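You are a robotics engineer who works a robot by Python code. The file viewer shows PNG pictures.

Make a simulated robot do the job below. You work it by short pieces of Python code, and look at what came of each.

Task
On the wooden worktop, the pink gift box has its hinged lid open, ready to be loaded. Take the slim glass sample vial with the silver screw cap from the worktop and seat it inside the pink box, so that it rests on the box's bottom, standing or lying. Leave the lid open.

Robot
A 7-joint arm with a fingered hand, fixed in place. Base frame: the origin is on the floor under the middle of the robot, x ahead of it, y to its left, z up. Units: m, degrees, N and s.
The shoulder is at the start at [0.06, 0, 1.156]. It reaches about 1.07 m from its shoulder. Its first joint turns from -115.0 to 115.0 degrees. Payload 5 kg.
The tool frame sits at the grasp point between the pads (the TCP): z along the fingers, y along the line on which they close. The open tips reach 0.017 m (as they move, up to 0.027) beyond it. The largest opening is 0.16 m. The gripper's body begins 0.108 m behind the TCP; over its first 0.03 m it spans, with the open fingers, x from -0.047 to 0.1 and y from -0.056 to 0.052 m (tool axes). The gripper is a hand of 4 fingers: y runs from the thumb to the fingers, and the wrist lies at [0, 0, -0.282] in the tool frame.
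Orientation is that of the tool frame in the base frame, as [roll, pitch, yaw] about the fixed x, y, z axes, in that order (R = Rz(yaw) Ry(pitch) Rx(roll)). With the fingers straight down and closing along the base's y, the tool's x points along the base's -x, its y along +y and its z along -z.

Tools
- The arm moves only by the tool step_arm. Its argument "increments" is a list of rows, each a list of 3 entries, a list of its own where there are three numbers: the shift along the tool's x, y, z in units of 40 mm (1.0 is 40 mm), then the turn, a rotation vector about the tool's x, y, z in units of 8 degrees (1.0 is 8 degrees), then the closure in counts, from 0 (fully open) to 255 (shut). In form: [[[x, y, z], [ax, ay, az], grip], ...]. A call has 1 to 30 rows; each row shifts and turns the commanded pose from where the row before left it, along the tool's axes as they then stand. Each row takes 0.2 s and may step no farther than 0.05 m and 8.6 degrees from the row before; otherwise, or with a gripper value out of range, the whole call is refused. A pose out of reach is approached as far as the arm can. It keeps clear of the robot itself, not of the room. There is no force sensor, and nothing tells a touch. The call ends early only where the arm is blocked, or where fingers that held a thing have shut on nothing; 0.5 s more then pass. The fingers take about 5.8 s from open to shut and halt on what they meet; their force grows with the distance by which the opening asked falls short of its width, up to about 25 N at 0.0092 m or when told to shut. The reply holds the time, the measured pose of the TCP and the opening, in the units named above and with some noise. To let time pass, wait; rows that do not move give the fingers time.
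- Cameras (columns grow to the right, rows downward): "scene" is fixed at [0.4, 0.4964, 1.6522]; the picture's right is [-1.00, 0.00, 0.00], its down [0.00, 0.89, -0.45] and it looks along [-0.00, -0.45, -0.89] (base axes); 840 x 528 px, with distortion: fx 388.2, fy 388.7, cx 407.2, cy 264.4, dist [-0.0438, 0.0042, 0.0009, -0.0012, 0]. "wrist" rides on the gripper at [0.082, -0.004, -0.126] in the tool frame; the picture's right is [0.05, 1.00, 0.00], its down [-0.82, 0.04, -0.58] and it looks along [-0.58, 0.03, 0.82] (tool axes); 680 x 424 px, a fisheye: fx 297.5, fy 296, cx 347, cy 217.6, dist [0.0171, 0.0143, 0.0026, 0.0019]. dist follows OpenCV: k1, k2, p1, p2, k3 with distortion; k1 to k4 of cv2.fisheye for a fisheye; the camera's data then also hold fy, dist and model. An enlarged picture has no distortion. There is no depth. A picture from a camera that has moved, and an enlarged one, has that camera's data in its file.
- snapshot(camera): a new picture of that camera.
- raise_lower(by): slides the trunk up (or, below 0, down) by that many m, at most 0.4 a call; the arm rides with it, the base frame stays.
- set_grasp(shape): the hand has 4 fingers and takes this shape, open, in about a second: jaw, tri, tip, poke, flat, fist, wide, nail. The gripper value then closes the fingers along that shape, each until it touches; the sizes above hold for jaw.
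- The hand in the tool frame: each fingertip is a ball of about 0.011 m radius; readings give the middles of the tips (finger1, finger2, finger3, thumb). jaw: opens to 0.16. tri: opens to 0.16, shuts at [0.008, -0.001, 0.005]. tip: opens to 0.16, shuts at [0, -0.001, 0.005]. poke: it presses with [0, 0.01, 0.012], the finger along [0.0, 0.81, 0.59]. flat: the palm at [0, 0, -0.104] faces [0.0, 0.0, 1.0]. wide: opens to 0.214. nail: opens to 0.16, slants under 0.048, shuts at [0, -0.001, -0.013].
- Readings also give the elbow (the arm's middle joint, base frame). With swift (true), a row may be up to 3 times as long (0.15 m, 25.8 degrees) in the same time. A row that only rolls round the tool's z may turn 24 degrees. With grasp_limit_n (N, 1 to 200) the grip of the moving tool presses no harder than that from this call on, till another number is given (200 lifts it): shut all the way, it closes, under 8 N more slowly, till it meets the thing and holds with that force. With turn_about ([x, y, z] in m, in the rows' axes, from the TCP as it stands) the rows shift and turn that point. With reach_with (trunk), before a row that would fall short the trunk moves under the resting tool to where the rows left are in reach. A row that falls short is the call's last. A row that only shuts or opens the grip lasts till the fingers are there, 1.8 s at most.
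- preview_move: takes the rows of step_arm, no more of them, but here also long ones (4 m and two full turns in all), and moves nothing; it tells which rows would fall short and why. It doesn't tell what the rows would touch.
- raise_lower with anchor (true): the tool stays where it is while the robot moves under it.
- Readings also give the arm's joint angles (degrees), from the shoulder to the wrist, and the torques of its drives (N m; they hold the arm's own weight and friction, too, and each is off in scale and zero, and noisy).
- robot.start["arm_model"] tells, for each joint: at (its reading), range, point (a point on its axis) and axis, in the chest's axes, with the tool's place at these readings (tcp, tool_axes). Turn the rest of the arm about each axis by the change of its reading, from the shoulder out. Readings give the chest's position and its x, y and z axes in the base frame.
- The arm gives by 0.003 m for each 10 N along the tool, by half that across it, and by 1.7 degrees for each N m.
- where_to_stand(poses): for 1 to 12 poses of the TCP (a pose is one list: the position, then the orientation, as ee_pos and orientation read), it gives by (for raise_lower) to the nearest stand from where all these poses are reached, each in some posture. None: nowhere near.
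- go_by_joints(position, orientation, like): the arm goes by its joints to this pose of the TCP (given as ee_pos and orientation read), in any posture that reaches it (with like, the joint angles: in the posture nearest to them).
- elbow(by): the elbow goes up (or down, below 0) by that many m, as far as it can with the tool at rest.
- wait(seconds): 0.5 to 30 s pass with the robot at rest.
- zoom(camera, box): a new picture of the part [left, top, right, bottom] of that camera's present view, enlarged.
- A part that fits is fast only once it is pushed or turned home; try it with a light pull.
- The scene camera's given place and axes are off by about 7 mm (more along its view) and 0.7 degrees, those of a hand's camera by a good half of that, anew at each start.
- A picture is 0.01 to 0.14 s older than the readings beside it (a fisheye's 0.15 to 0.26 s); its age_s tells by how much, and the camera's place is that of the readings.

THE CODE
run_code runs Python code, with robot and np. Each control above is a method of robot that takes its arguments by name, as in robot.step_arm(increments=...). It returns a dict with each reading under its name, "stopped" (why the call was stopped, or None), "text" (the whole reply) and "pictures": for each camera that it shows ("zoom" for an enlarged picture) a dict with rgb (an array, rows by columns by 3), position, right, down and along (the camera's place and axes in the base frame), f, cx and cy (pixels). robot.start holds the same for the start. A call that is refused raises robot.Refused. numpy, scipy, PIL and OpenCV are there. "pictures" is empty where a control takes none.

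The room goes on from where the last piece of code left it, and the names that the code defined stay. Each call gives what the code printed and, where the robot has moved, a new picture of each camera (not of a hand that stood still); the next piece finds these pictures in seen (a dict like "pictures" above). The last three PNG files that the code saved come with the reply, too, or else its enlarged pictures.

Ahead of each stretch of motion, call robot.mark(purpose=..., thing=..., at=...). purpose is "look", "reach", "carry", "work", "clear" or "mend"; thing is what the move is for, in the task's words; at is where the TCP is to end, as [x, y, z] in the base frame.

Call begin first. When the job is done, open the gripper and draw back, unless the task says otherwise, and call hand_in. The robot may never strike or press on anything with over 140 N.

Request:
begin()

```text
The code runs in /workdir/runs/start0.
time: 0.0
ee_pos: [0.5774, -0.1493, 1.1715]
orientation: [-180.0, 0.0, -179.9]
width: 0.1598
shape: jaw
fingertips: [[0.0298, 0.0899, 0.0074], [-0.0004, 0.09, 0.0067], [-0.0301, 0.0902, 0.0067], [-0.0009, -0.0923, 0.0043]]
joint angles: [27.0, 16.9, 13.5, 88.0, -30.6, 90.0, -129.7]
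joint torques: [-0.65, -22.5, 2.14, -12.18, 0.11, 0.0, 0.16]
elbow: [0.1966, -0.0596, 1.517]
trunk travel left (down, up): [-0.765, 0.225]
chest position: [-0.0001, 0.0004, 1.1551]
chest axes: [[1.0, 0.0004, -0.0001], [-0.0004, 1.0, 0.0], [0.0001, 0.0, 1.0]]
at 0 s; pictures: scene, wrist
```

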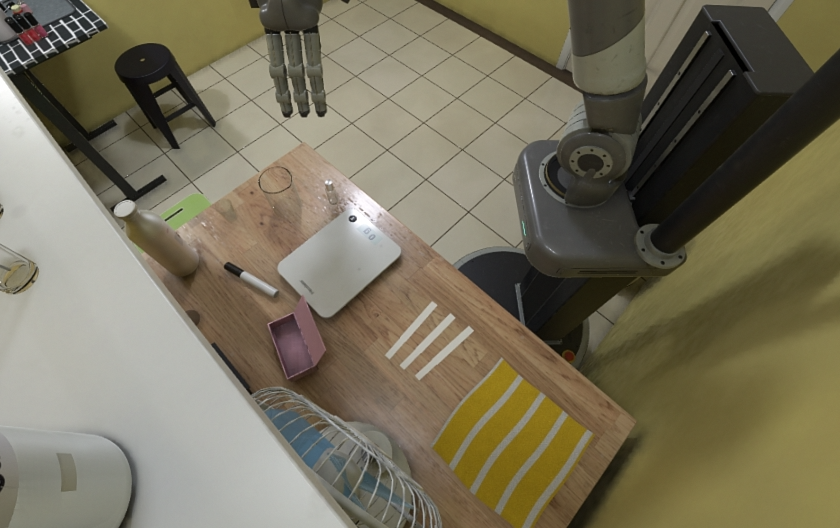

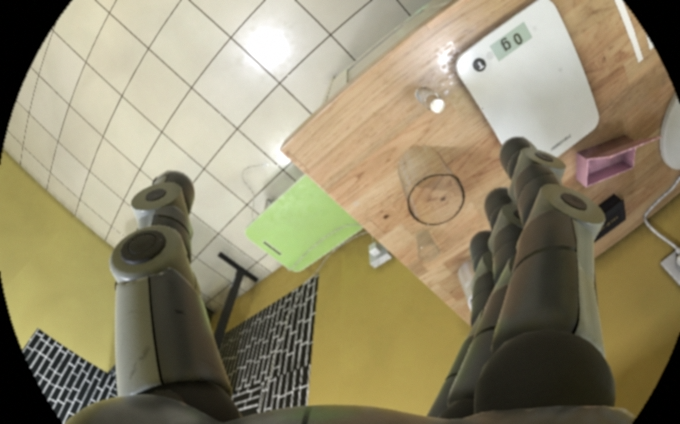

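```python
print(robot.start.keys())
for k,v in robot.start.items():
    if k!='pictures': print(k,v)
for c,p in robot.start['pictures'].items():
    print(c,{k:v for k,v in p.items() if k!='rgb'})
z1=robot.zoom(camera='scene',box=[290,150,390,230])
z2=robot.zoom(camera='scene',box=[240,280,360,400])
z3=robot.zoom(camera='wrist',box=[390,60,480,140])
for z in (z1,z2,z3): print({k:v for k,v in z['pictures']['zoom'].items() if k!='rgb'}, z['pictures']['zoom']['rgb'].shape)
```

```text
dict_keys(['stopped', 'text', 'time', 'ee_pos', 'orientation', 'width', 'shape', 'fingertips', 'joint angles', 'joint torques', 'elbow', 'trunk travel left (down, up)', 'chest position', 'chest axes', 'pictures', 'arm_model'])
stopped None
text time: 0.0
ee_pos: [0.5774, -0.1493, 1.1715]
orientation: [-180.0, 0.0, -179.9]
width: 0.1598
shape: jaw
fingertips: [[0.0298, 0.0899, 0.0074], [-0.0004, 0.09, 0.0067], [-0.0301, 0.0902, 0.0067], [-0.0009, -0.0923, 0.0043]]
joint angles: [27.0, 16.9, 13.5, 88.0, -30.6, 90.0, -129.7]
joint torques: [-0.65, -22.5, 2.14, -12.18, 0.11, 0.0, 0.16]
elbow: [0.1966, -0.0596, 1.517]
trunk travel left (down, up): [-0.765, 0.225]
chest position: [-0.0001, 0.0004, 1.1551]
chest axes: [[1.0, 0.0004, -0.0001], [-0.0004, 1.0, 0.0], [0.0001, 0.0, 1.0]]
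time 0.0
ee_pos [0.5774, -0.1493, 1.1715]
orientation [-180.0, 0.0, -179.9]
width 0.1598
shape jaw
fingertips [[0.0298, 0.0899, 0.0074], [-0.0004, 0.09, 0.0067], [-0.0301, 0.0902, 0.0067], [-0.0009, -0.0923, 0.0043]]
joint angles [27.0, 16.9, 13.5, 88.0, -30.6, 90.0, -129.7]
joint torques [-0.65, -22.5, 2.14, -12.18, 0.11, 0.0, 0.16]
elbow [0.1966, -0.0596, 1.517]
trunk travel left (down, up) [-0.765, 0.225]
chest position [-0.0001, 0.0004, 1.1551]
chest axes [[1.0, 0.0004, -0.0001], [-0.0004, 1.0, 0.0], [0.0001, 0.0, 1.0]]
arm_model {'at': [26.97, 16.92, 13.47, 88.02, -30.6, 90.03, -129.66], 'range': [[-112.0, 112.0], [-18.0, 155.0], [-147.0, 147.0], [2.0, 147.0], [-164.0, 164.0], [-164.0, 164.0], [-172.0, 172.0]], 'point': [[0.0599, 0.0, -0.0999], [0.0599, 0.0, 0.0001], [0.09, -0.0153, 0.1111], [0.1972, -0.0595, 0.359], [0.3248, -0.092, 0.3658], [0.577, -0.1505, 0.2991], [0.577, -0.1505, 0.2291]], 'axis': [[0.0001, 0.0, -1.0], [0.4535, 0.8913, 0.0], [0.2593, -0.1319, 0.9567], [0.2424, 0.9678, 0.0678], [0.9433, -0.2187, -0.2496], [0.5525, 0.6668, -0.5001], [0.0001, -0.0001, -1.0]], 'slides': [False, False, False, False, False, False, False], 'tcp': [0.5771, -0.1505, 0.0174], 'tool_axes': [[-1.0, -0.0003, -0.0001], [-0.0003, 1.0, -0.0001], [0.0001, -0.0001, -1.0]]}
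scene {'position': array([0.4   , 0.4964, 1.6522]), 'right': array([-1.    ,  0.0025,  0.    ]), 'down': array([ 0.0023,  0.8948, -0.4465]), 'along': array([-0.0011, -0.4465, -0.8948]), 'f': 388.2, 'cx': 407.2, 'cy': 264.4, 'fy': 388.7, 'dist': array([-0.0438,  0.0042,  0.0009, -0.0012,  0.    ]), 'model': 'radial', 'age_s': 0.036}
wrist {'position': array([ 0.4959, -0.1552,  1.2987]), 'right': array([-5.280e-02,  9.986e-01, -2.000e-04]), 'down': array([0.8153, 0.0433, 0.5774]), 'along': array([ 0.5766,  0.0303, -0.8165]), 'f': 297.5, 'cx': 347.0, 'cy': 217.6, 'fy': 296.0, 'dist': array([0.0171, 0.0143, 0.0026, 0.0019]), 'model': 'fisheye', 'age_s': 0.218}
{'position': array([0.4   , 0.4964, 1.6522]), 'right': array([-1.    ,  0.0025,  0.    ]), 'down': array([ 0.0023,  0.8948, -0.4465]), 'along': array([-0.0011, -0.4465, -0.8948]), 'f': 2524.2, 'cx': 859.5, 'cy': 749.2, 'age_s': 0.036} (526, 840, 3)
{'position': array([0.4   , 0.4964, 1.6522]), 'right': array([-1.    ,  0.0025,  0.    ]), 'down': array([ 0.0023,  0.8948, -0.4465]), 'along': array([-0.0011, -0.4465, -0.8948]), 'f': 1681.5, 'cx': 888.3, 'cy': -67.5, 'age_s': 0.036} (526, 840, 3)
{'position': array([ 0.4959, -0.1552,  1.2987]), 'right': array([-5.280e-02,  9.986e-01, -2.000e-04]), 'down': array([0.8153, 0.0433, 0.5774]), 'along': array([ 0.5766,  0.0303, -0.8165]), 'f': 1794.8, 'cx': -267.2, 'cy': 1146.2, 'age_s': 0.218} (680, 680, 3)
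at 0 s; pictures: 002_zoom.png, 003_zoom.png, 004_zoom.png
```

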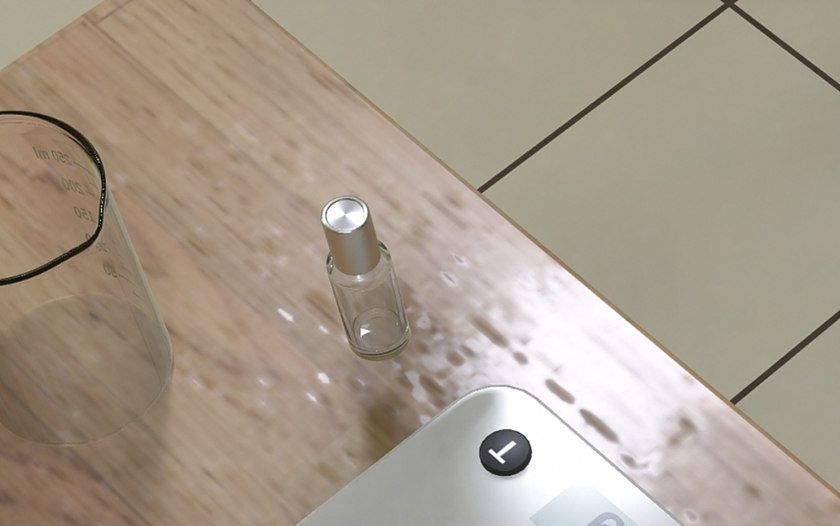

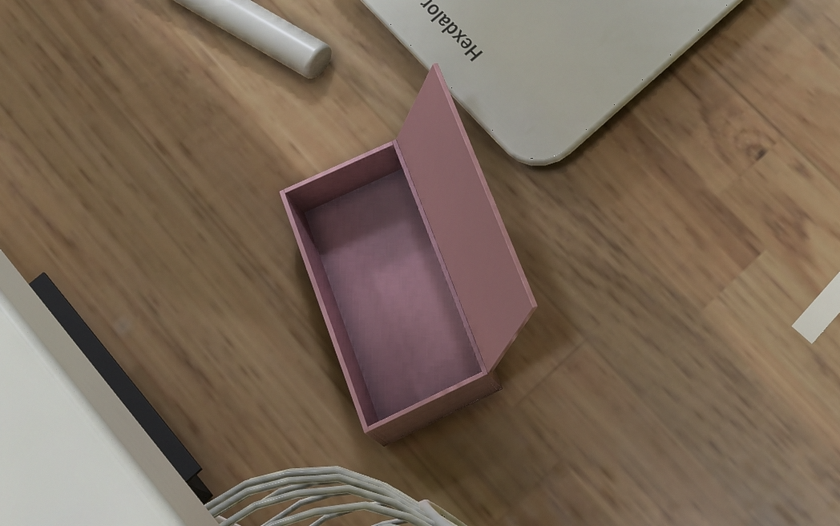

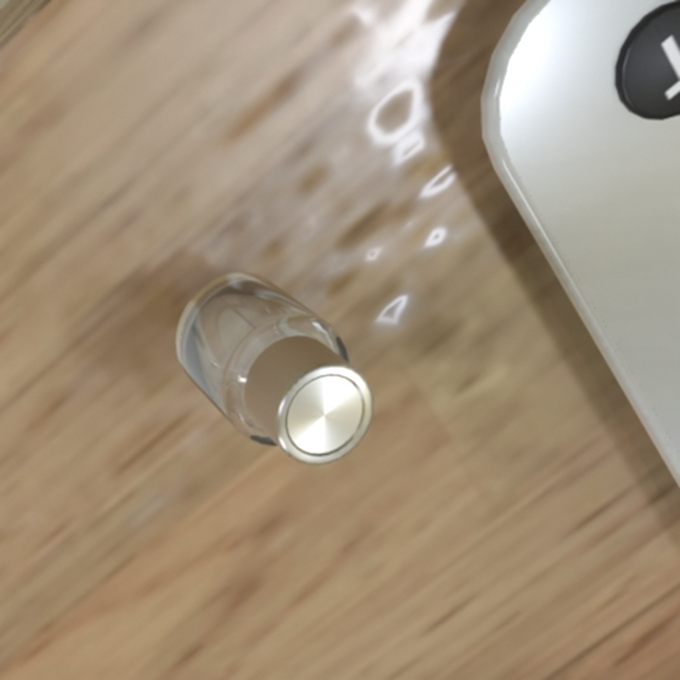

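```python
import cv2
from scipy.spatial.transform import Rotation as Rot
from PIL import Image
def ray(p,u,v):
    m=p.get('model')
    K=np.array([[p['f'],0,p['cx']],[0,p.get('fy',p['f']),p['cy']],[0,0,1.]])
    pt=np.array([[[u,v]]],float)
    if m=='fisheye': x,y=cv2.fisheye.undistortPoints(pt,K,np.array(p['dist']))[0,0]
    elif m=='radial': x,y=cv2.undistortPoints(pt,K,np.array(p['dist']))[0,0]
    else: x,y=(u-p['cx'])/p['f'],(v-p['cy'])/p.get('fy',p['f'])
    d=x*np.array(p['right'])+y*np.array(p['down'])+np.array(p['along'])
    return np.array(p['position']),d/np.linalg.norm(d)
def tri(*rs):
    A=np.zeros((3,3));b=np.zeros(3)
    for o,d in rs:
        M=np.eye(3)-np.outer(d,d);A+=M;b+=M@o
    X=np.linalg.solve(A,b)
    return X,[float(np.linalg.norm(np.cross(X-o,d))) for o,d in rs]
def onz(r,z):
    o,d=r;return o+d*(z-o[2])/d[2]
def proj(p,X):
    X=np.atleast_2d(X)-np.array(p['position'])
    C=np.stack([X@np.array(p['right']),X@np.array(p['down']),X@np.array(p['along'])],1)
    K=np.array([[p['f'],0,p['cx']],[0,p.get('fy',p['f']),p['cy']],[0,0,1.]])
    m=p.get('model')
    if m=='fisheye': return cv2.fisheye.projectPoints(C[None],np.zeros(3),np.zeros(3),K,np.array(p['dist']))[0][0]
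    return cv2.projectPoints(C,np.zeros(3),np.zeros(3),K,np.array(p['dist']) if m=='radial' else None)[0][:,0]
np.set_printoptions(precision=4,suppress=True)
Z1,Z2,Z3=[z['pictures']['zoom'] for z in (z1,z2,z3)]
S0=robot.start['pictures']['scene'];W0=robot.start['pictures']['wrist']
print('cap',tri(ray(Z1,345,215),ray(Z3,325,414)))
print('base',tri(ray(Z1,381,336),ray(Z3,230,328)))
print('T',tri(ray(S0,353,218.5),ray(W0,479.5,65)))
print('corner',tri(ray(S0,303,143),ray(W0,281,149)))
z4=robot.zoom(camera='wrist',box=[560,115,660,215]);Z4=z4['pictures']['zoom']
z5=robot.zoom(camera='wrist',box=[260,60,480,280]);Z5=z5['pictures']['zoom']
z6=robot.zoom(camera='scene',box=[180,120,420,280]);Z6=z6['pictures']['zoom']
```

```text
cap (array([ 0.57  , -0.0473,  0.9679]), [0.002819500807858615, 0.0028195008078588275])
base (array([ 0.5696, -0.0482,  0.8977]), [0.00300855220067406, 0.0030085522006744517])
T (array([0.5172, 0.0158, 0.9203]), [0.0030477169078437488, 0.003047716907843877])
corner (array([ 0.6711, -0.247 ,  0.8815]), [0.0030071590007398554, 0.0030071590007397712])
at 0 s; pictures: 005_zoom.png, 006_zoom.png, 007_zoom.png
```

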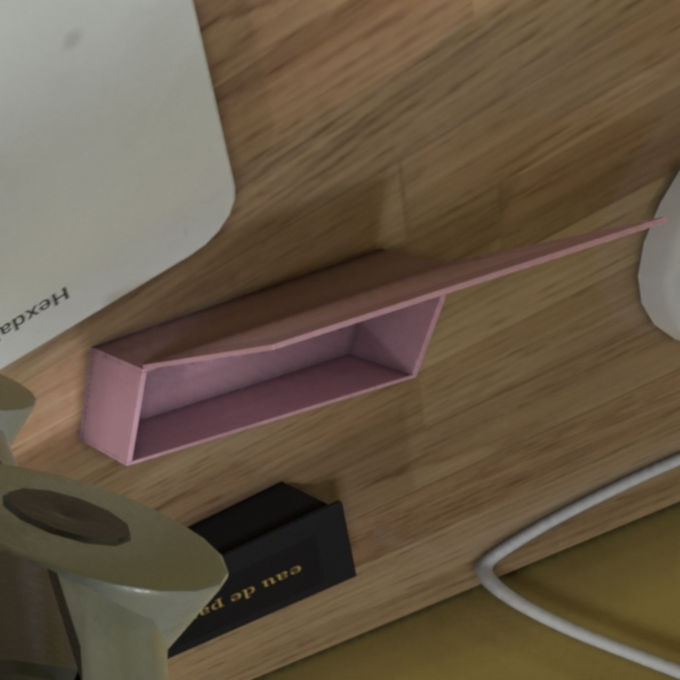

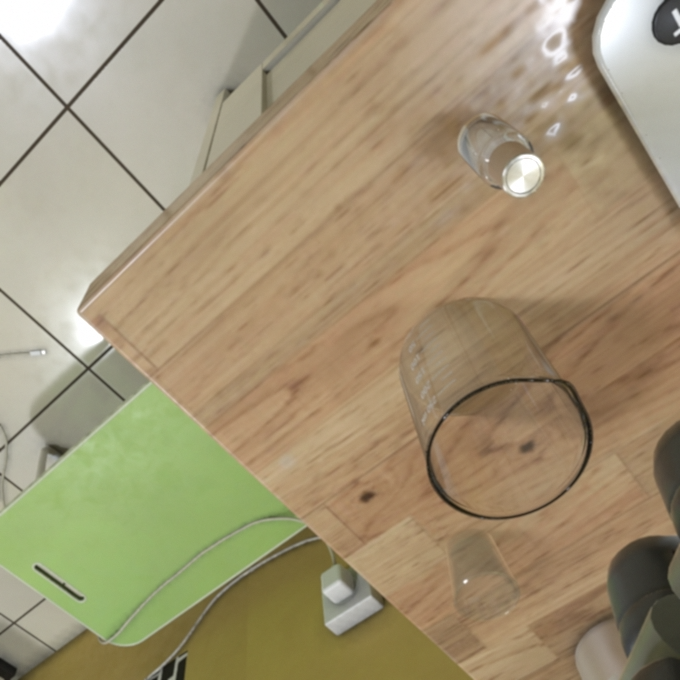

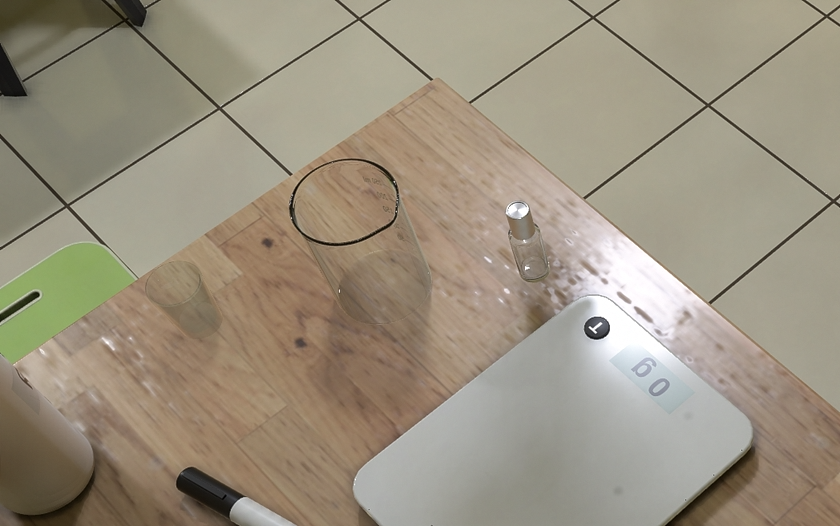

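```python
pts={'A':((281,191),(129,464)),'B':((396,141),(144,366)),'C':((486,373),(446,292)),'D':((366,432),(415,376)),'E':((436,64),(273,346)),'F':((536,306),(666,220)),'Cb':((499,388),(384,249))}
B={}
for k,(a,b) in pts.items():
    B[k],e=tri(ray(Z2,*a),ray(Z4,*b));print(k,B[k],e)
for a,b in ['AB','BC','CD','DA','EF','BE','CF']: print(a,b,np.linalg.norm(B[a]-B[b]))
print('corner',tri(ray(Z6,437,79),ray(Z5,78,312)))
print('knot1',tri(ray(Z6,267,243),ray(Z5,367,497)))
print('knot2',tri(ray(Z6,300,343),ray(Z5,527,447)))
print('beaker top',tri(ray(Z6,345,201),ray(Z5,509,448)))
print('cap',tri(ray(Z6,518,210),ray(Z5,523,175)))
z7=robot.zoom(camera='scene',box=[180,300,520,528]);Z7=z7['pictures']['zoom']
z8=robot.zoom(camera='scene',box=[220,0,380,130]);Z8=z8['pictures']['zoom']
z9=robot.zoom(camera='scene',box=[0,100,420,528]);Z9=z9['pictures']['zoom']
```

```text
A [0.6663 0.2665 0.9366] [0.0013018207201336415, 0.0013018207201338104]
B [0.6179 0.2428 0.9349] [0.002372166864184737, 0.00237216686418472]
C [0.5712 0.3465 0.9396] [0.0029658769303649653, 0.0029658769303651505]
D [0.6142 0.3702 0.9373] [0.0015309654001234372, 0.0015309654001232733]
E [0.5889 0.2279 0.9899] [0.001999429586394664, 0.0019994295863946373]
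F [0.5366 0.3315 0.9919] [0.0021187143567206546, 0.002118714356720563]
Cb [0.5665 0.3465 0.9082] [0.002633943800231212, 0.002633943800231433]
A B 0.05390430913292338
B C 0.11379352345093312
C D 0.049187551859511035
D A 0.11610714212263488
E F 0.11599086770148641
B E 0.06396115960293715
C F 0.06448614404801649
corner (array([ 0.6702, -0.2477,  0.8838]), [0.001241595959729048, 0.0012415959597288893])
knot1 (array([ 0.7751, -0.0751,  0.8961]), [0.00048070574641881, 0.0004807057464186635])
knot2 (array([0.734 , 0.0145, 0.898 ]), [0.0006013069112680165, 0.0006013069112679759])
beaker top (array([ 0.6791, -0.0341,  0.994 ]), [0.0014970831175553478, 0.0014970831175554707])
cap (array([ 0.5698, -0.0475,  0.9679]), [0.002700994164938179, 0.0027009941649383086])
at 0 s; pictures: 008_zoom.png, 009_zoom.png, 010_zoom.png
```

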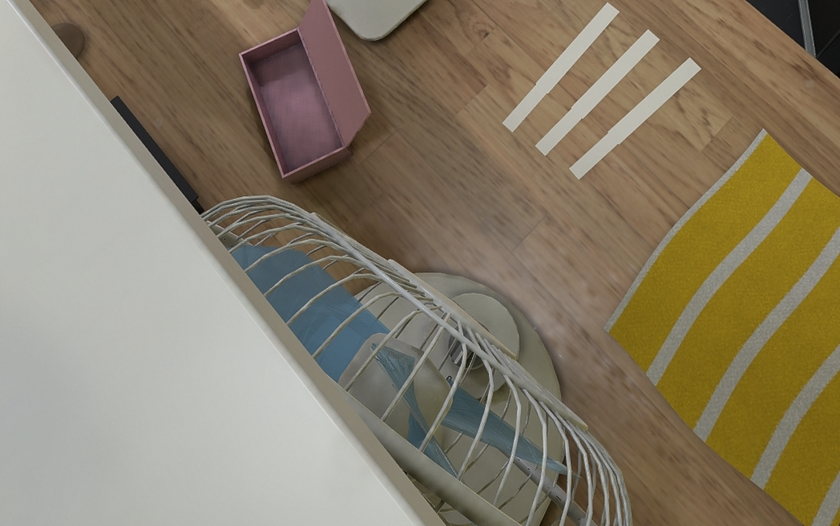

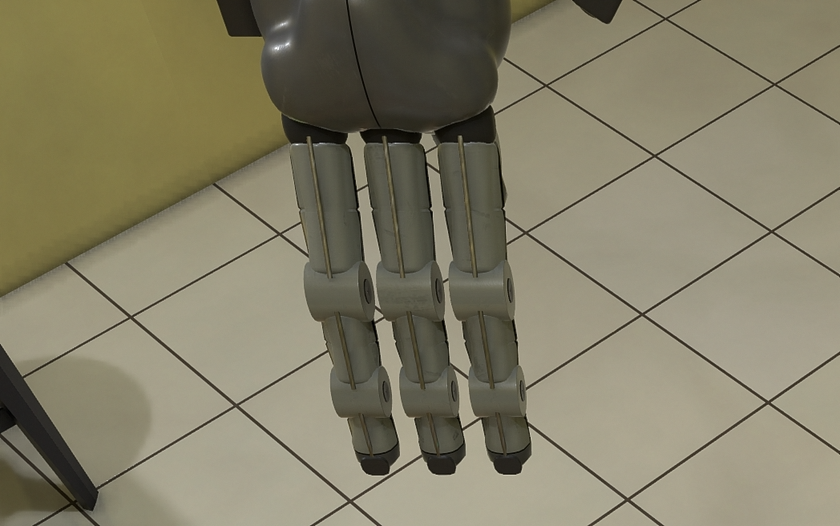

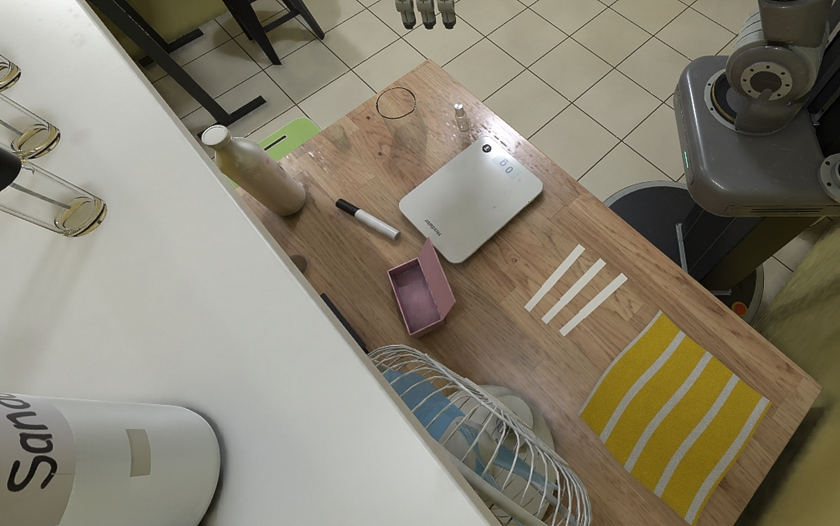

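```python
zt=0.90
c1=onz(ray(S0,303,143),zt);c2=onz(ray(S0,635,420),zt)
e=(c2-c1)/np.linalg.norm(c2-c1);n=np.array([e[1],-e[0],0])
print(c1,c2,e,n,np.linalg.norm(c2-c1))
def wt(X): return np.array([(X-c1)@e,(X-c1)@n,X[2]])
print('cam',wt(S0['position']))
for k in B: print(k,wt(B[k]))
print('wall',wt(onz(ray(Z4,260,676),zt)),wt(onz(ray(Z4,678,501),zt)))
for z in (1.2,1.25,1.3,1.35,1.4,1.45):
    print(z,[wt(onz(ray(S0,*p),z)) for p in [(0,71),(180,310),(355,527)]])
for z in (1.1,1.15,1.2,1.25,1.3):
    print('fan',z,[onz(ray(S0,*p),z) for p in [(255,393),(280,387),(340,420),(420,490),(441,527)]])
Image.fromarray(W0['rgb']).resize((1360,848),Image.LANCZOS).save('w0.png')
Image.fromarray(S0['rgb']).resize((1680,1056),Image.LANCZOS).save('s0.png')
```

```text
[ 0.6676 -0.2305  0.9   ] [-0.0197  0.4413  0.9   ] [-0.7152  0.6989  0.    ] [0.6989 0.7152 0.    ] 0.9611259265341483
cam [0.6994 0.3328 1.6522]
A [0.3483 0.3545 0.9366]
B [0.3664 0.3037 0.9349]
C [0.4722 0.3452 0.9396]
D [0.4581 0.3923 0.9373]
E [0.3767 0.2728 0.9899]
F [0.4865 0.3103 0.9919]
Cb [0.4756 0.342  0.9082]
wall [0.3918 0.6346 0.9   ] [0.5914 0.6348 0.9   ]
1.2 [array([-0.2848,  0.4107,  1.2   ]), array([0.3834, 0.4136, 1.2   ]), array([0.707 , 0.4142, 1.2   ])]
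1.25 [array([-0.176 ,  0.4021,  1.25  ]), array([0.4183, 0.4047, 1.25  ]), array([0.7062, 0.4052, 1.25  ])]
1.3 [array([-0.0671,  0.3935,  1.3   ]), array([0.4533, 0.3957, 1.3   ]), array([0.7054, 0.3962, 1.3   ])]
1.35 [array([0.0417, 0.3848, 1.35  ]), array([0.4882, 0.3868, 1.35  ]), array([0.7045, 0.3872, 1.35  ])]
1.4 [array([0.1505, 0.3762, 1.4   ]), array([0.5232, 0.3779, 1.4   ]), array([0.7037, 0.3782, 1.4   ])]
1.45 [array([0.2593, 0.3676, 1.45  ]), array([0.5581, 0.3689, 1.45  ]), array([0.7028, 0.3692, 1.45  ])]
fan 1.1 [array([0.6091, 0.4177, 1.1   ]), array([0.5756, 0.4095, 1.1   ]), array([0.4894, 0.452 , 1.1   ]), array([0.384 , 0.5345, 1.1   ]), array([0.3592, 0.5743, 1.1   ])]
fan 1.15 [array([0.5902, 0.4249, 1.15  ]), array([0.5597, 0.4174, 1.15  ]), array([0.4813, 0.4561, 1.15  ]), array([0.3854, 0.5311, 1.15  ]), array([0.3629, 0.5673, 1.15  ])]
fan 1.2 [array([0.5712, 0.432 , 1.2   ]), array([0.5438, 0.4253, 1.2   ]), array([0.4732, 0.4601, 1.2   ]), array([0.3869, 0.5276, 1.2   ]), array([0.3666, 0.5602, 1.2   ])]
fan 1.25 [array([0.5523, 0.4391, 1.25  ]), array([0.5279, 0.4331, 1.25  ]), array([0.4651, 0.4641, 1.25  ]), array([0.3883, 0.5242, 1.25  ]), array([0.3703, 0.5531, 1.25  ])]
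fan 1.3 [array([0.5334, 0.4462, 1.3   ]), array([0.512, 0.441, 1.3  ]), array([0.457 , 0.4681, 1.3   ]), array([0.3898, 0.5207, 1.3   ]), array([0.374 , 0.5461, 1.3   ])]
at 0 s; pictures: w0.png, s0.png
```

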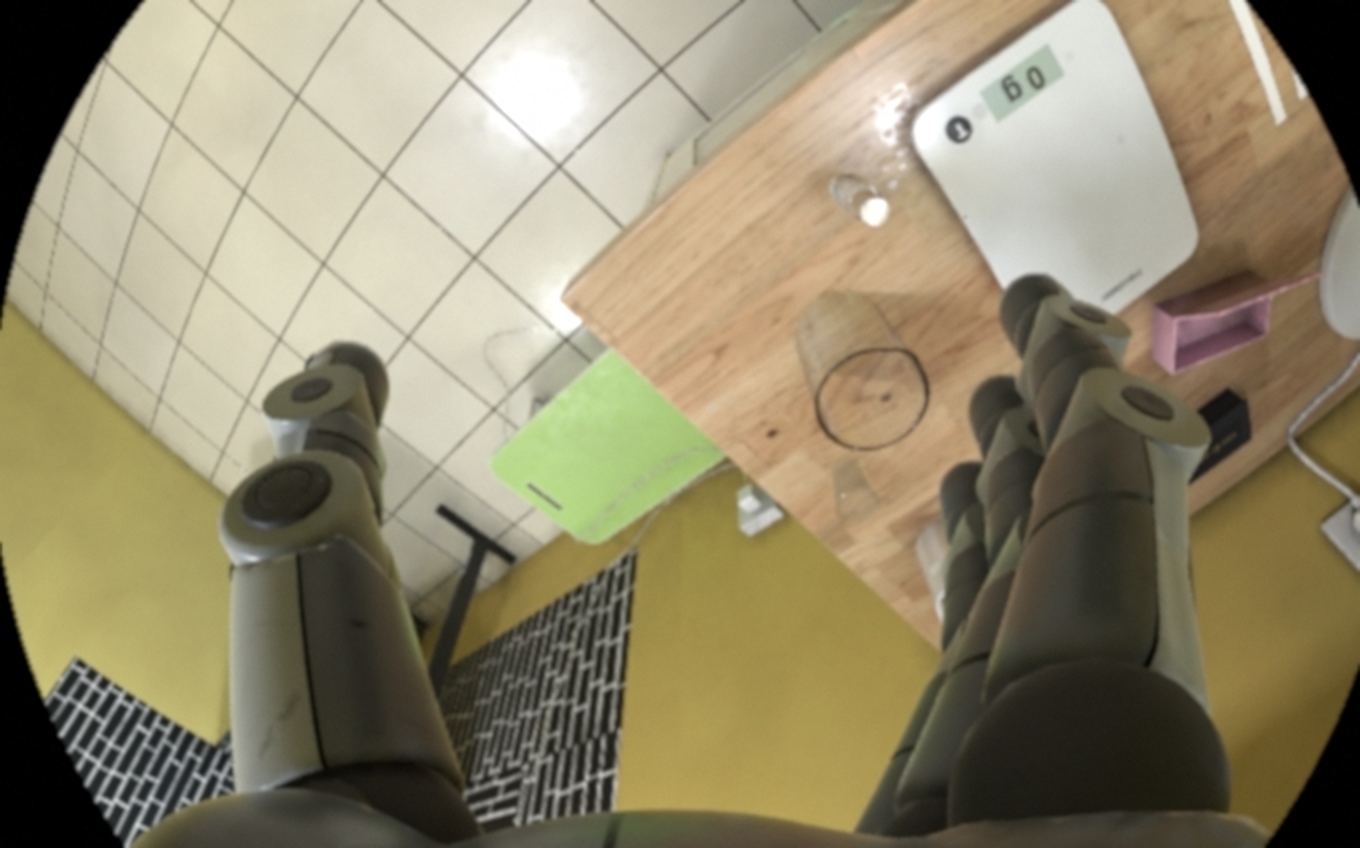

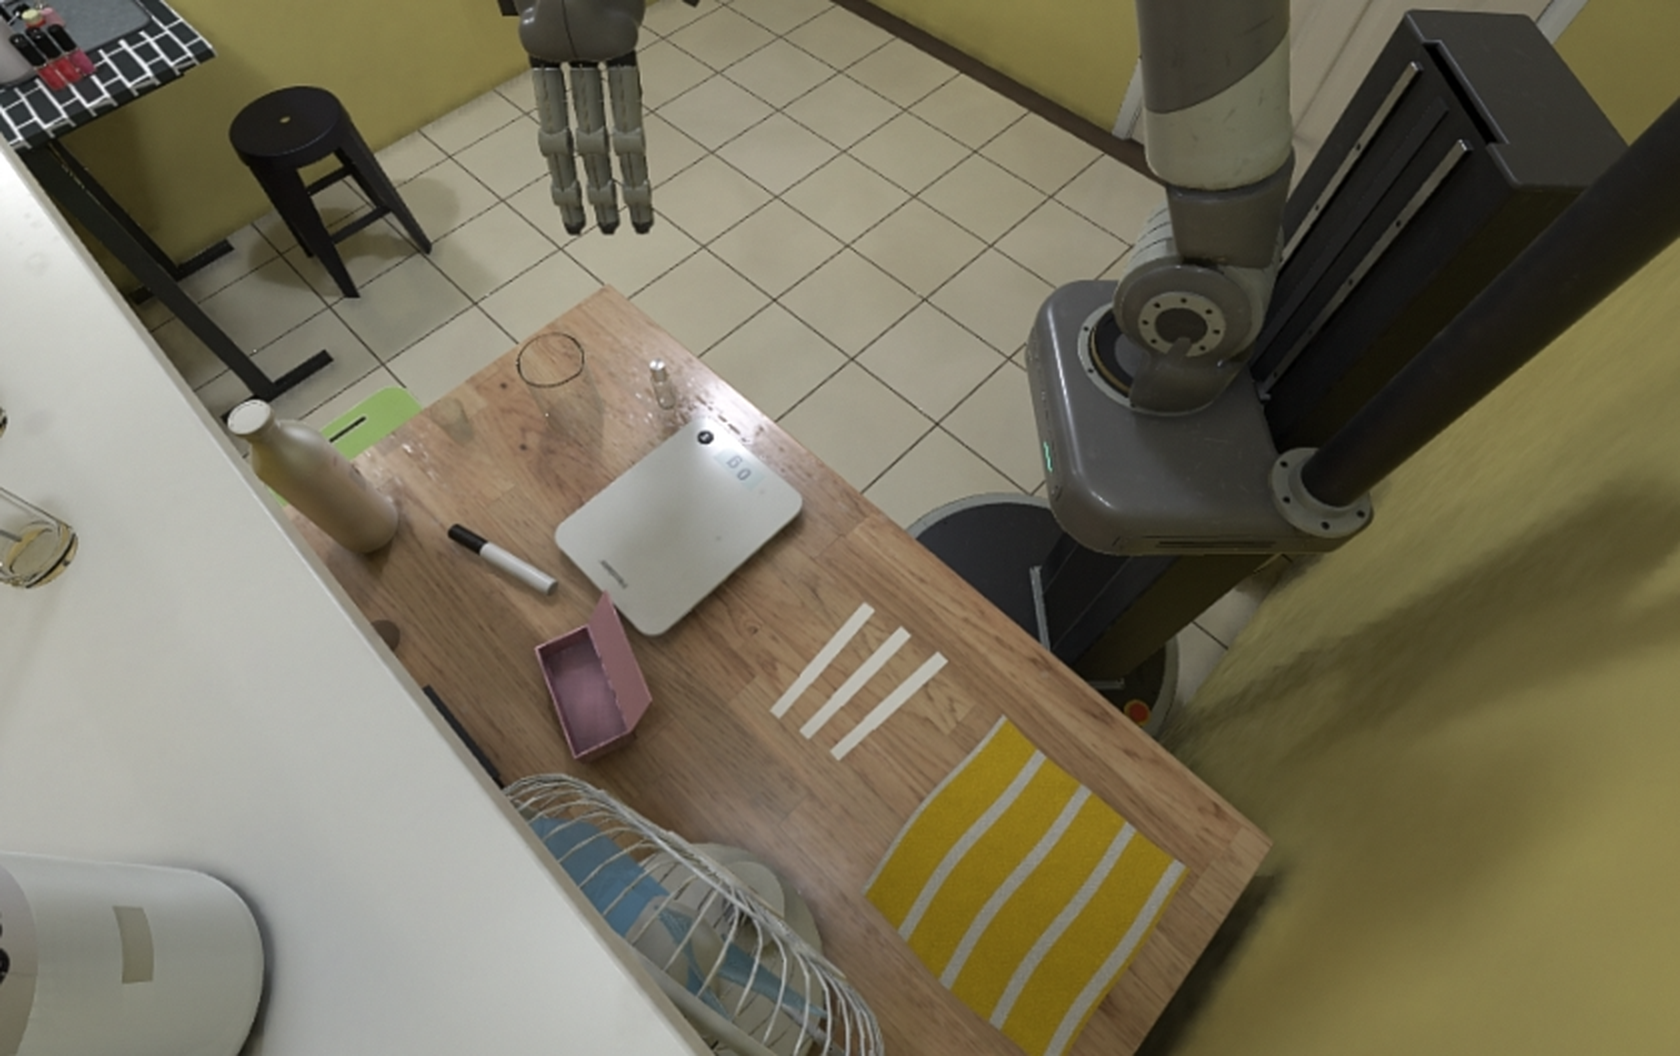

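```python
def zoomp(cam,box): return robot.zoom(camera=cam,box=box)['pictures']['zoom']
views={}
views['w0']=dict(tcp=np.array(robot.start['ee_pos']),ori=robot.start['orientation'],tips=robot.start['fingertips'],full=W0,tiles=[Z3,Z4,Z5]+[zoomp('wrist',b) for b in ([330,60,450,180],[400,0,520,120],[420,100,540,220],[540,10,660,130])])
Stiles=[Z1,Z2,Z6,Z7]+[zoomp('scene',b) for b in ([180,230,340,330],[320,240,480,340])]
def Rof(yaw,tilt):
    # fingers down; tool x toward azimuth yaw; wrist leans toward -x_tool by tilt
    return Rot.from_euler('xyz',[180,-tilt,yaw],degrees=True)
Rg=Rof(25,12);print(Rg.as_matrix())
cmd_p=np.array(robot.start['ee_pos']);cmd_R=Rot.from_euler('xyz',robot.start['orientation'],degrees=True)
def rows_for(poses,p0,R0):
    rows=[]
    for p,R,g in poses:
        d=R0.inv().apply(p-p0)/0.04; w=(R0.inv()*R).as_rotvec(degrees=True)/8
        rows.append([d.tolist(),w.tolist(),int(round(g))]);p0,R0=p,R
    return rows
vial=np.array([0.570,-0.0475,0.958])
pre=vial+np.array([0,0,0.065])
N=22
def ease(N,r=3):
    v=np.minimum(np.minimum(np.arange(1,N+1),np.arange(N,0,-1)),r).astype(float);return np.cumsum(v)/v.sum()
poses=[]
for i,s in enumerate(ease(N)):
    p=cmd_p+(pre-cmd_p)*np.array([s,s,s**1.6])
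    poses.append((p,Rof(180.1+(25-180.1)*s,12*s),min(180,(i+1)*9)))
rows=rows_for(poses,cmd_p,cmd_R)
print(max(np.linalg.norm(r[1])*8 for r in rows))
print(robot.preview_move(increments=rows)['text'])
boxc=(B['A']+B['B']+B['C']+B['D'])/4;print(boxc)
more=[(vial,Rg,180),(vial+[0,0,0.12],Rg,180),(np.array([0.625,0.29,1.08]),Rg,180),(np.array([0.625,0.29,0.96]),Rg,180)]
print(robot.preview_move(increments=rows_for(poses+more,cmd_p,cmd_R))['text'])
fz=zoomp('wrist',[440,120,620,300]);
```

```text
[[ 0.8865  0.4226  0.1884]
 [ 0.4134 -0.9063  0.0879]
 [ 0.2079  0.     -0.9781]]
7.778140860137511
every row is in reach
fingertips at the last pose, as now bent (base frame): [[0.636, -0.117, 1.024], [0.609, -0.129, 1.018], [0.582, -0.142, 1.011], [0.532, 0.035, 1.021]]
[0.6174 0.3065 0.9371]
every row is in reach
fingertips at the last pose, as now bent (base frame): [[0.691, 0.22, 0.961], [0.665, 0.208, 0.955], [0.638, 0.196, 0.948], [0.587, 0.373, 0.958]]
at 0 s; pictures: scene, wrist, 015_zoom.png, 016_zoom.png, 019_zoom.png
```

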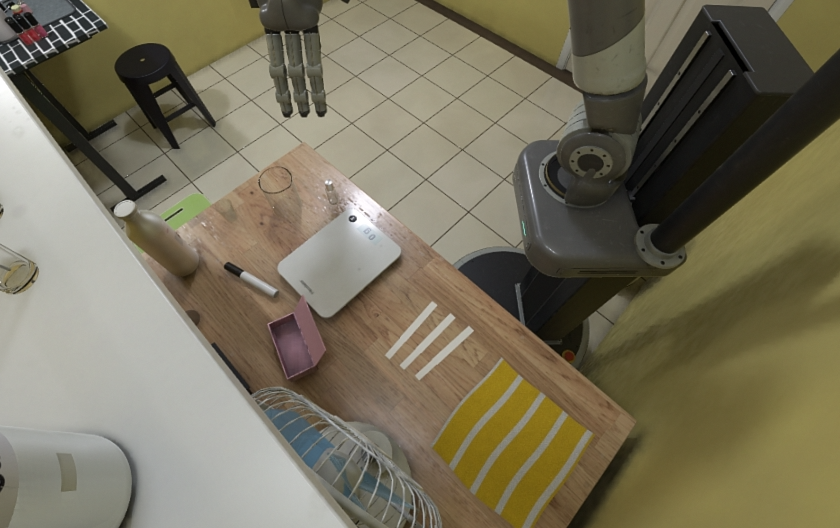

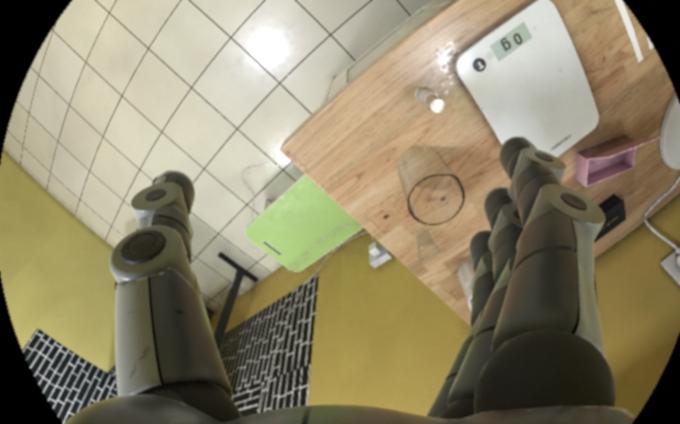

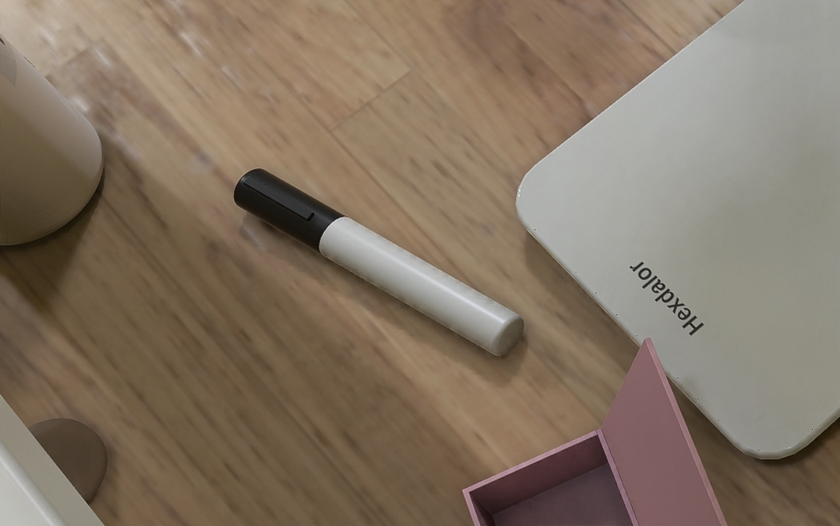

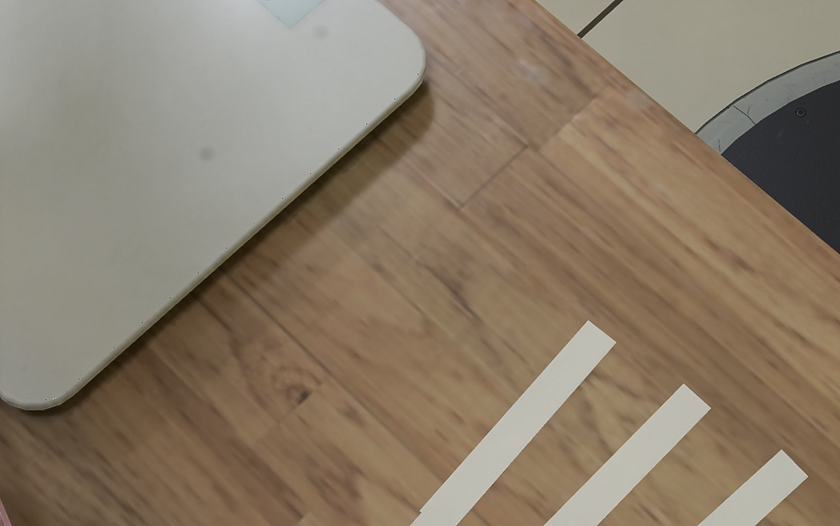

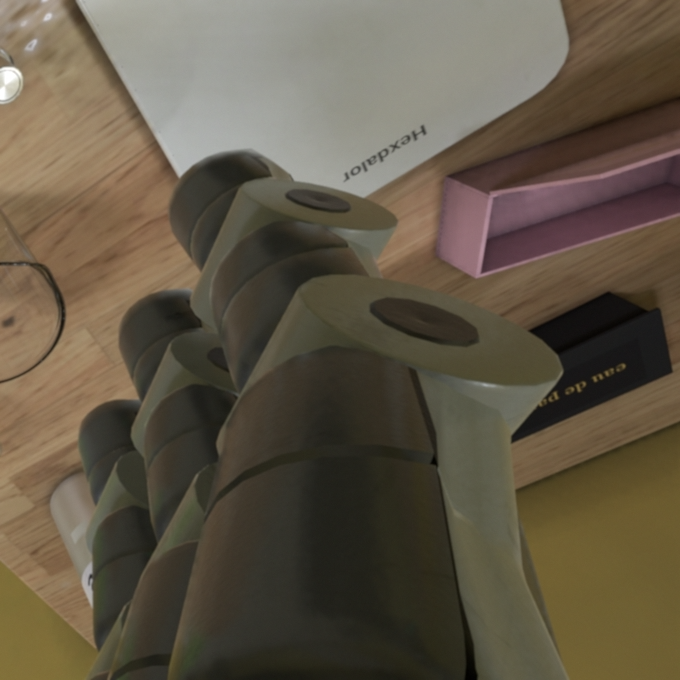

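```python
def go(poses,**kw):
    global cmd_p,cmd_R,last
    r=robot.step_arm(increments=rows_for(poses,cmd_p,cmd_R),**kw)
    cmd_p,cmd_R=poses[-1][0],poses[-1][1];last=r
    print(r['text']);print('cmd',cmd_p,cmd_R.as_euler('xyz',degrees=True),'stopped',r['stopped'])
    return r
robot.mark(purpose='reach',thing='glass sample vial with the silver screw cap',at=vial.tolist())
r=robot.set_grasp(shape='tip');print(r['text'])
r=go(poses)
```

```text
time: 0.9
ee_pos: [0.5774, -0.1497, 1.1715]
orientation: [-180.0, 0.0, -179.9]
width: 0.1598
shape: tip
fingertips: [[0.0295, 0.118, -0.0086], [-0.0004, 0.09, 0.0067], [-0.0302, 0.1183, -0.0091], [0.0004, -0.0938, 0.0041]]
joint angles: [27.0, 16.9, 13.5, 88.0, -30.6, 90.0, -129.7]
joint torques: [-1.03, -20.95, 2.16, -12.45, 0.11, 0.05, 0.14]
elbow: [0.1965, -0.0634, 1.5146]
trunk travel left (down, up): [-0.765, 0.225]
chest position: [-0.0001, 0.0004, 1.1551]
chest axes: [[1.0, -0.0001, -0.0001], [0.0001, 1.0, 0.0], [0.0001, 0.0, 1.0]]
time: 5.8
ee_pos: [0.571, -0.0495, 1.0254]
orientation: [180.0, -11.8, 24.8]
width: 0.0444
shape: tip
fingertips: [[0.0299, 0.1235, -0.0136], [-0.0001, 0.031, 0.0063], [-0.0302, 0.124, -0.0131], [0.0001, -0.0353, 0.004]]
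joint angles: [4.2, 14.4, -5.4, 115.0, -0.6, 48.2, 34.8]
joint torques: [-0.5, -19.81, 0.81, -11.27, 0.08, -0.32, 0.04]
elbow: [0.193, -0.0127, 1.5236]
joints allow a turn about the tool's z of: [240.0, -250.0]
trunk travel left (down, up): [-0.765, 0.225]
chest position: [-0.0001, 0.0004, 1.1551]
chest axes: [[1.0, 0.0, -0.0001], [0.0, 1.0, 0.0], [0.0001, 0.0, 1.0]]
cmd [ 0.57   -0.0475  1.023 ] [180. -12.  25.] stopped None
at 6 s; pictures: scene, wrist
```

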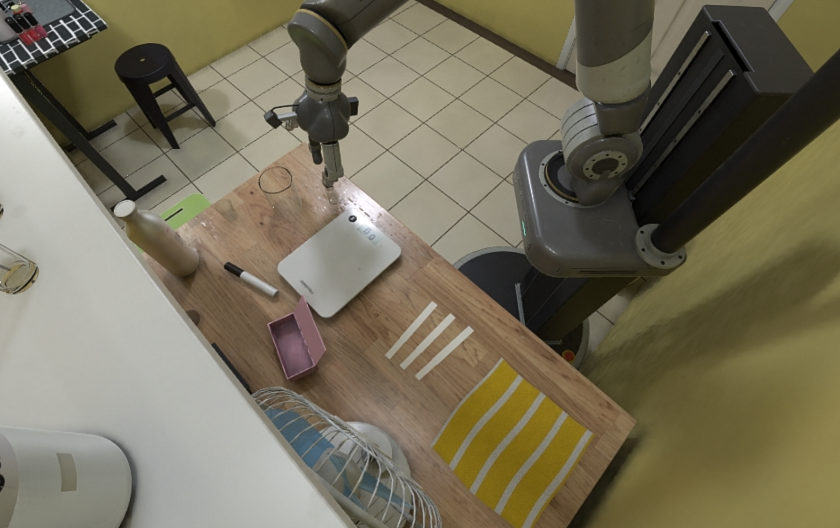

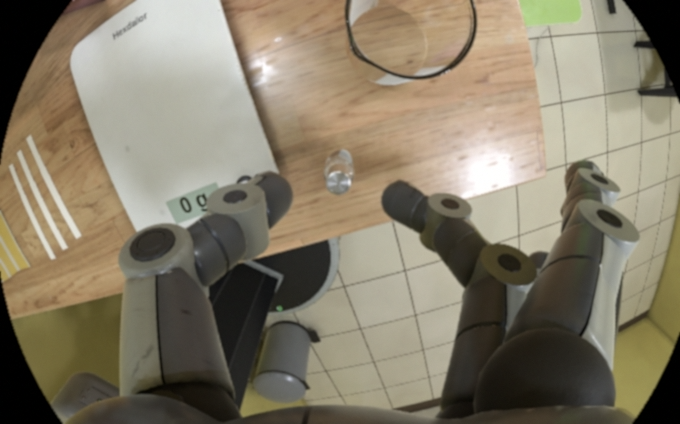

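```python
sn=robot.snapshot(camera='wrist');print(sn['text']);W1=sn['pictures']['wrist']
print({k:v for k,v in W1.items() if k!='rgb'})
t1=[zoomp('wrist',b) for b in ([60,0,260,200],[220,0,420,200],[400,20,600,220],[0,110,170,280])]
V1=zoomp('wrist',[300,130,380,210]);F1=zoomp('wrist',[230,90,450,310]);SF1=zoomp('scene',[280,120,390,220])
views['w1']=dict(tcp=np.array(last['ee_pos']),ori=last['orientation'],tips=last['fingertips'],full=W1,tiles=t1+[V1,F1])
```

```text
taken
{'position': array([ 0.6167, -0.0217,  1.1651]), 'right': array([ 0.4663, -0.8846,  0.0105]), 'down': array([-0.813 , -0.4238,  0.3992]), 'along': array([-0.3488, -0.1947, -0.9168]), 'f': 297.5, 'cx': 347.0, 'cy': 217.6, 'fy': 296.0, 'dist': array([0.0171, 0.0143, 0.0026, 0.0019]), 'model': 'fisheye', 'age_s': 0.226}
at 6 s; pictures: 029_zoom.png, 030_zoom.png, 031_zoom.png
```

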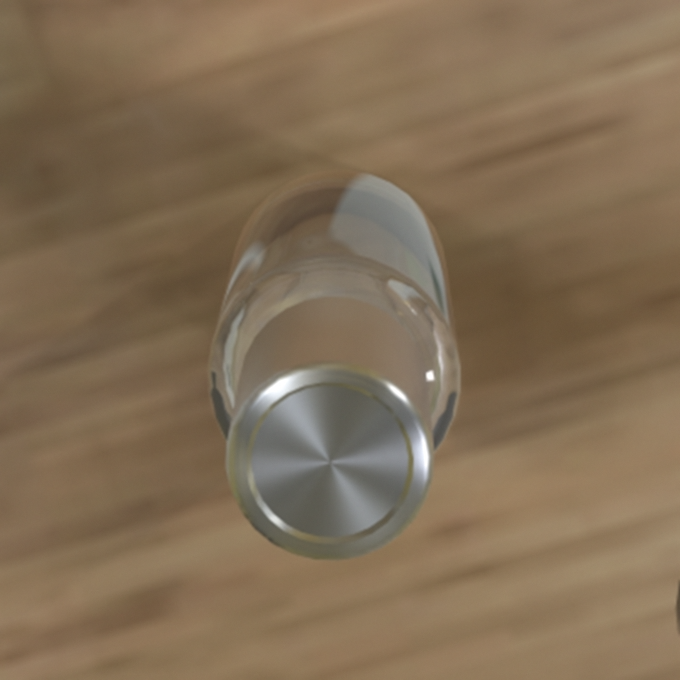

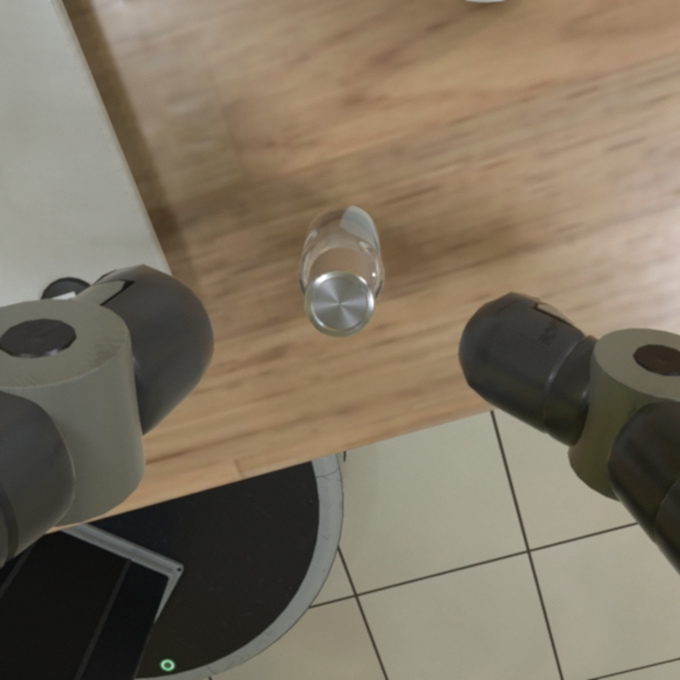

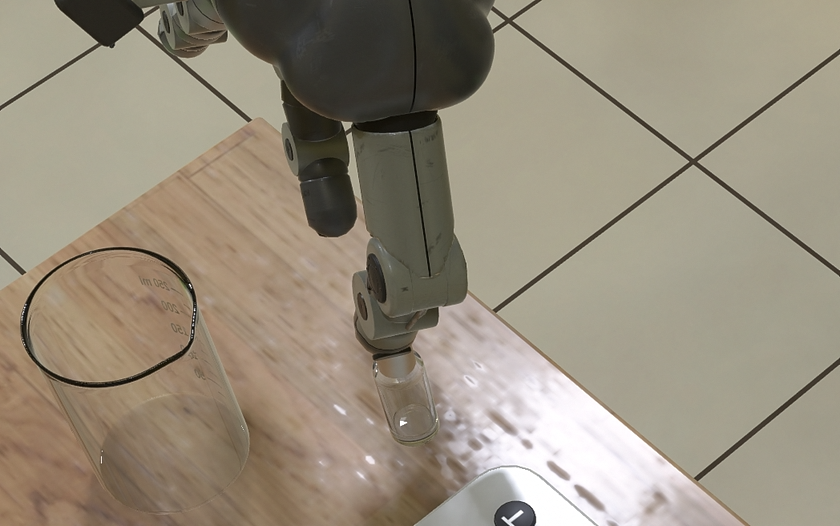

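```python
print('w0-w1',tri(ray(Z3,325,414),ray(V1,331,462)))
print('s-w1',tri(ray(Z1,345,215),ray(V1,331,462)))
def toolR(v): return Rot.from_euler('xyz',v['ori'],degrees=True)
v=views['w1'];tips=v['tcp']+toolR(v).apply(np.array(v['tips']))
print(proj(F1,tips),proj(SF1,tips), F1['f'])
views['s']=dict(full=S0,tiles=Stiles)
res=0.0005;X0,X1,Y0,Y1=0.25,0.9,-0.28,0.48
gx,gy=np.meshgrid(np.arange(X0,X1,res),np.arange(Y0,Y1,res))
def ortho(v,z):
    P=np.stack([gx,gy,np.full_like(gx,z)],-1);out=np.zeros(gx.shape+(3,),np.uint8);m=np.zeros(gx.shape,bool);hp=np.zeros(gx.shape,np.float32)
    for t in sorted(v['tiles'],key=lambda t:t['f']):
        D=P-t['position'];a=D@t['along'];u=(D@t['right'])/a*t['f']+t['cx'];w=(D@t['down'])/a*t['f']+t['cy']
        h,wd=t['rgb'].shape[:2];ok=(a>0)&(u>2)&(u<wd-3)&(w>2)&(w<h-3)
        im=cv2.remap(t['rgb'],u.astype(np.float32),w.astype(np.float32),cv2.INTER_LINEAR,borderMode=cv2.BORDER_REPLICATE)
        g=np.log(im.astype(np.float32).mean(-1)+10);g=cv2.GaussianBlur(g,(0,0),1.2)-cv2.GaussianBlur(g,(0,0),6)
        out[ok]=im[ok];hp[ok]=g[ok];m|=ok
    return out,m,hp
O={k:ortho(v,0.9) for k,v in views.items()}
Image.fromarray(np.concatenate([O[k][0] for k in ('s','w0','w1')],1)).resize((1950,760)).save('ortho.png')
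```

```text
w0-w1 (array([ 0.5647, -0.0474,  0.9725]), [0.0022468281233376693, 0.0022468281233378306])
s-w1 (array([ 0.5678, -0.0427,  0.9781]), [0.0037652588596966494, 0.0037652588596967162])
[[1201.3821  280.5989]
 [ 537.2603  351.2485]
 [1003.4241  557.9609]
 [ 181.3471  340.5534]] [[196.6202  13.5186]
 [341.     192.8785]
 [337.3676  -6.4536]
 [395.9212 305.9059]] 825.4
at 6 s; pictures: ortho.png
```

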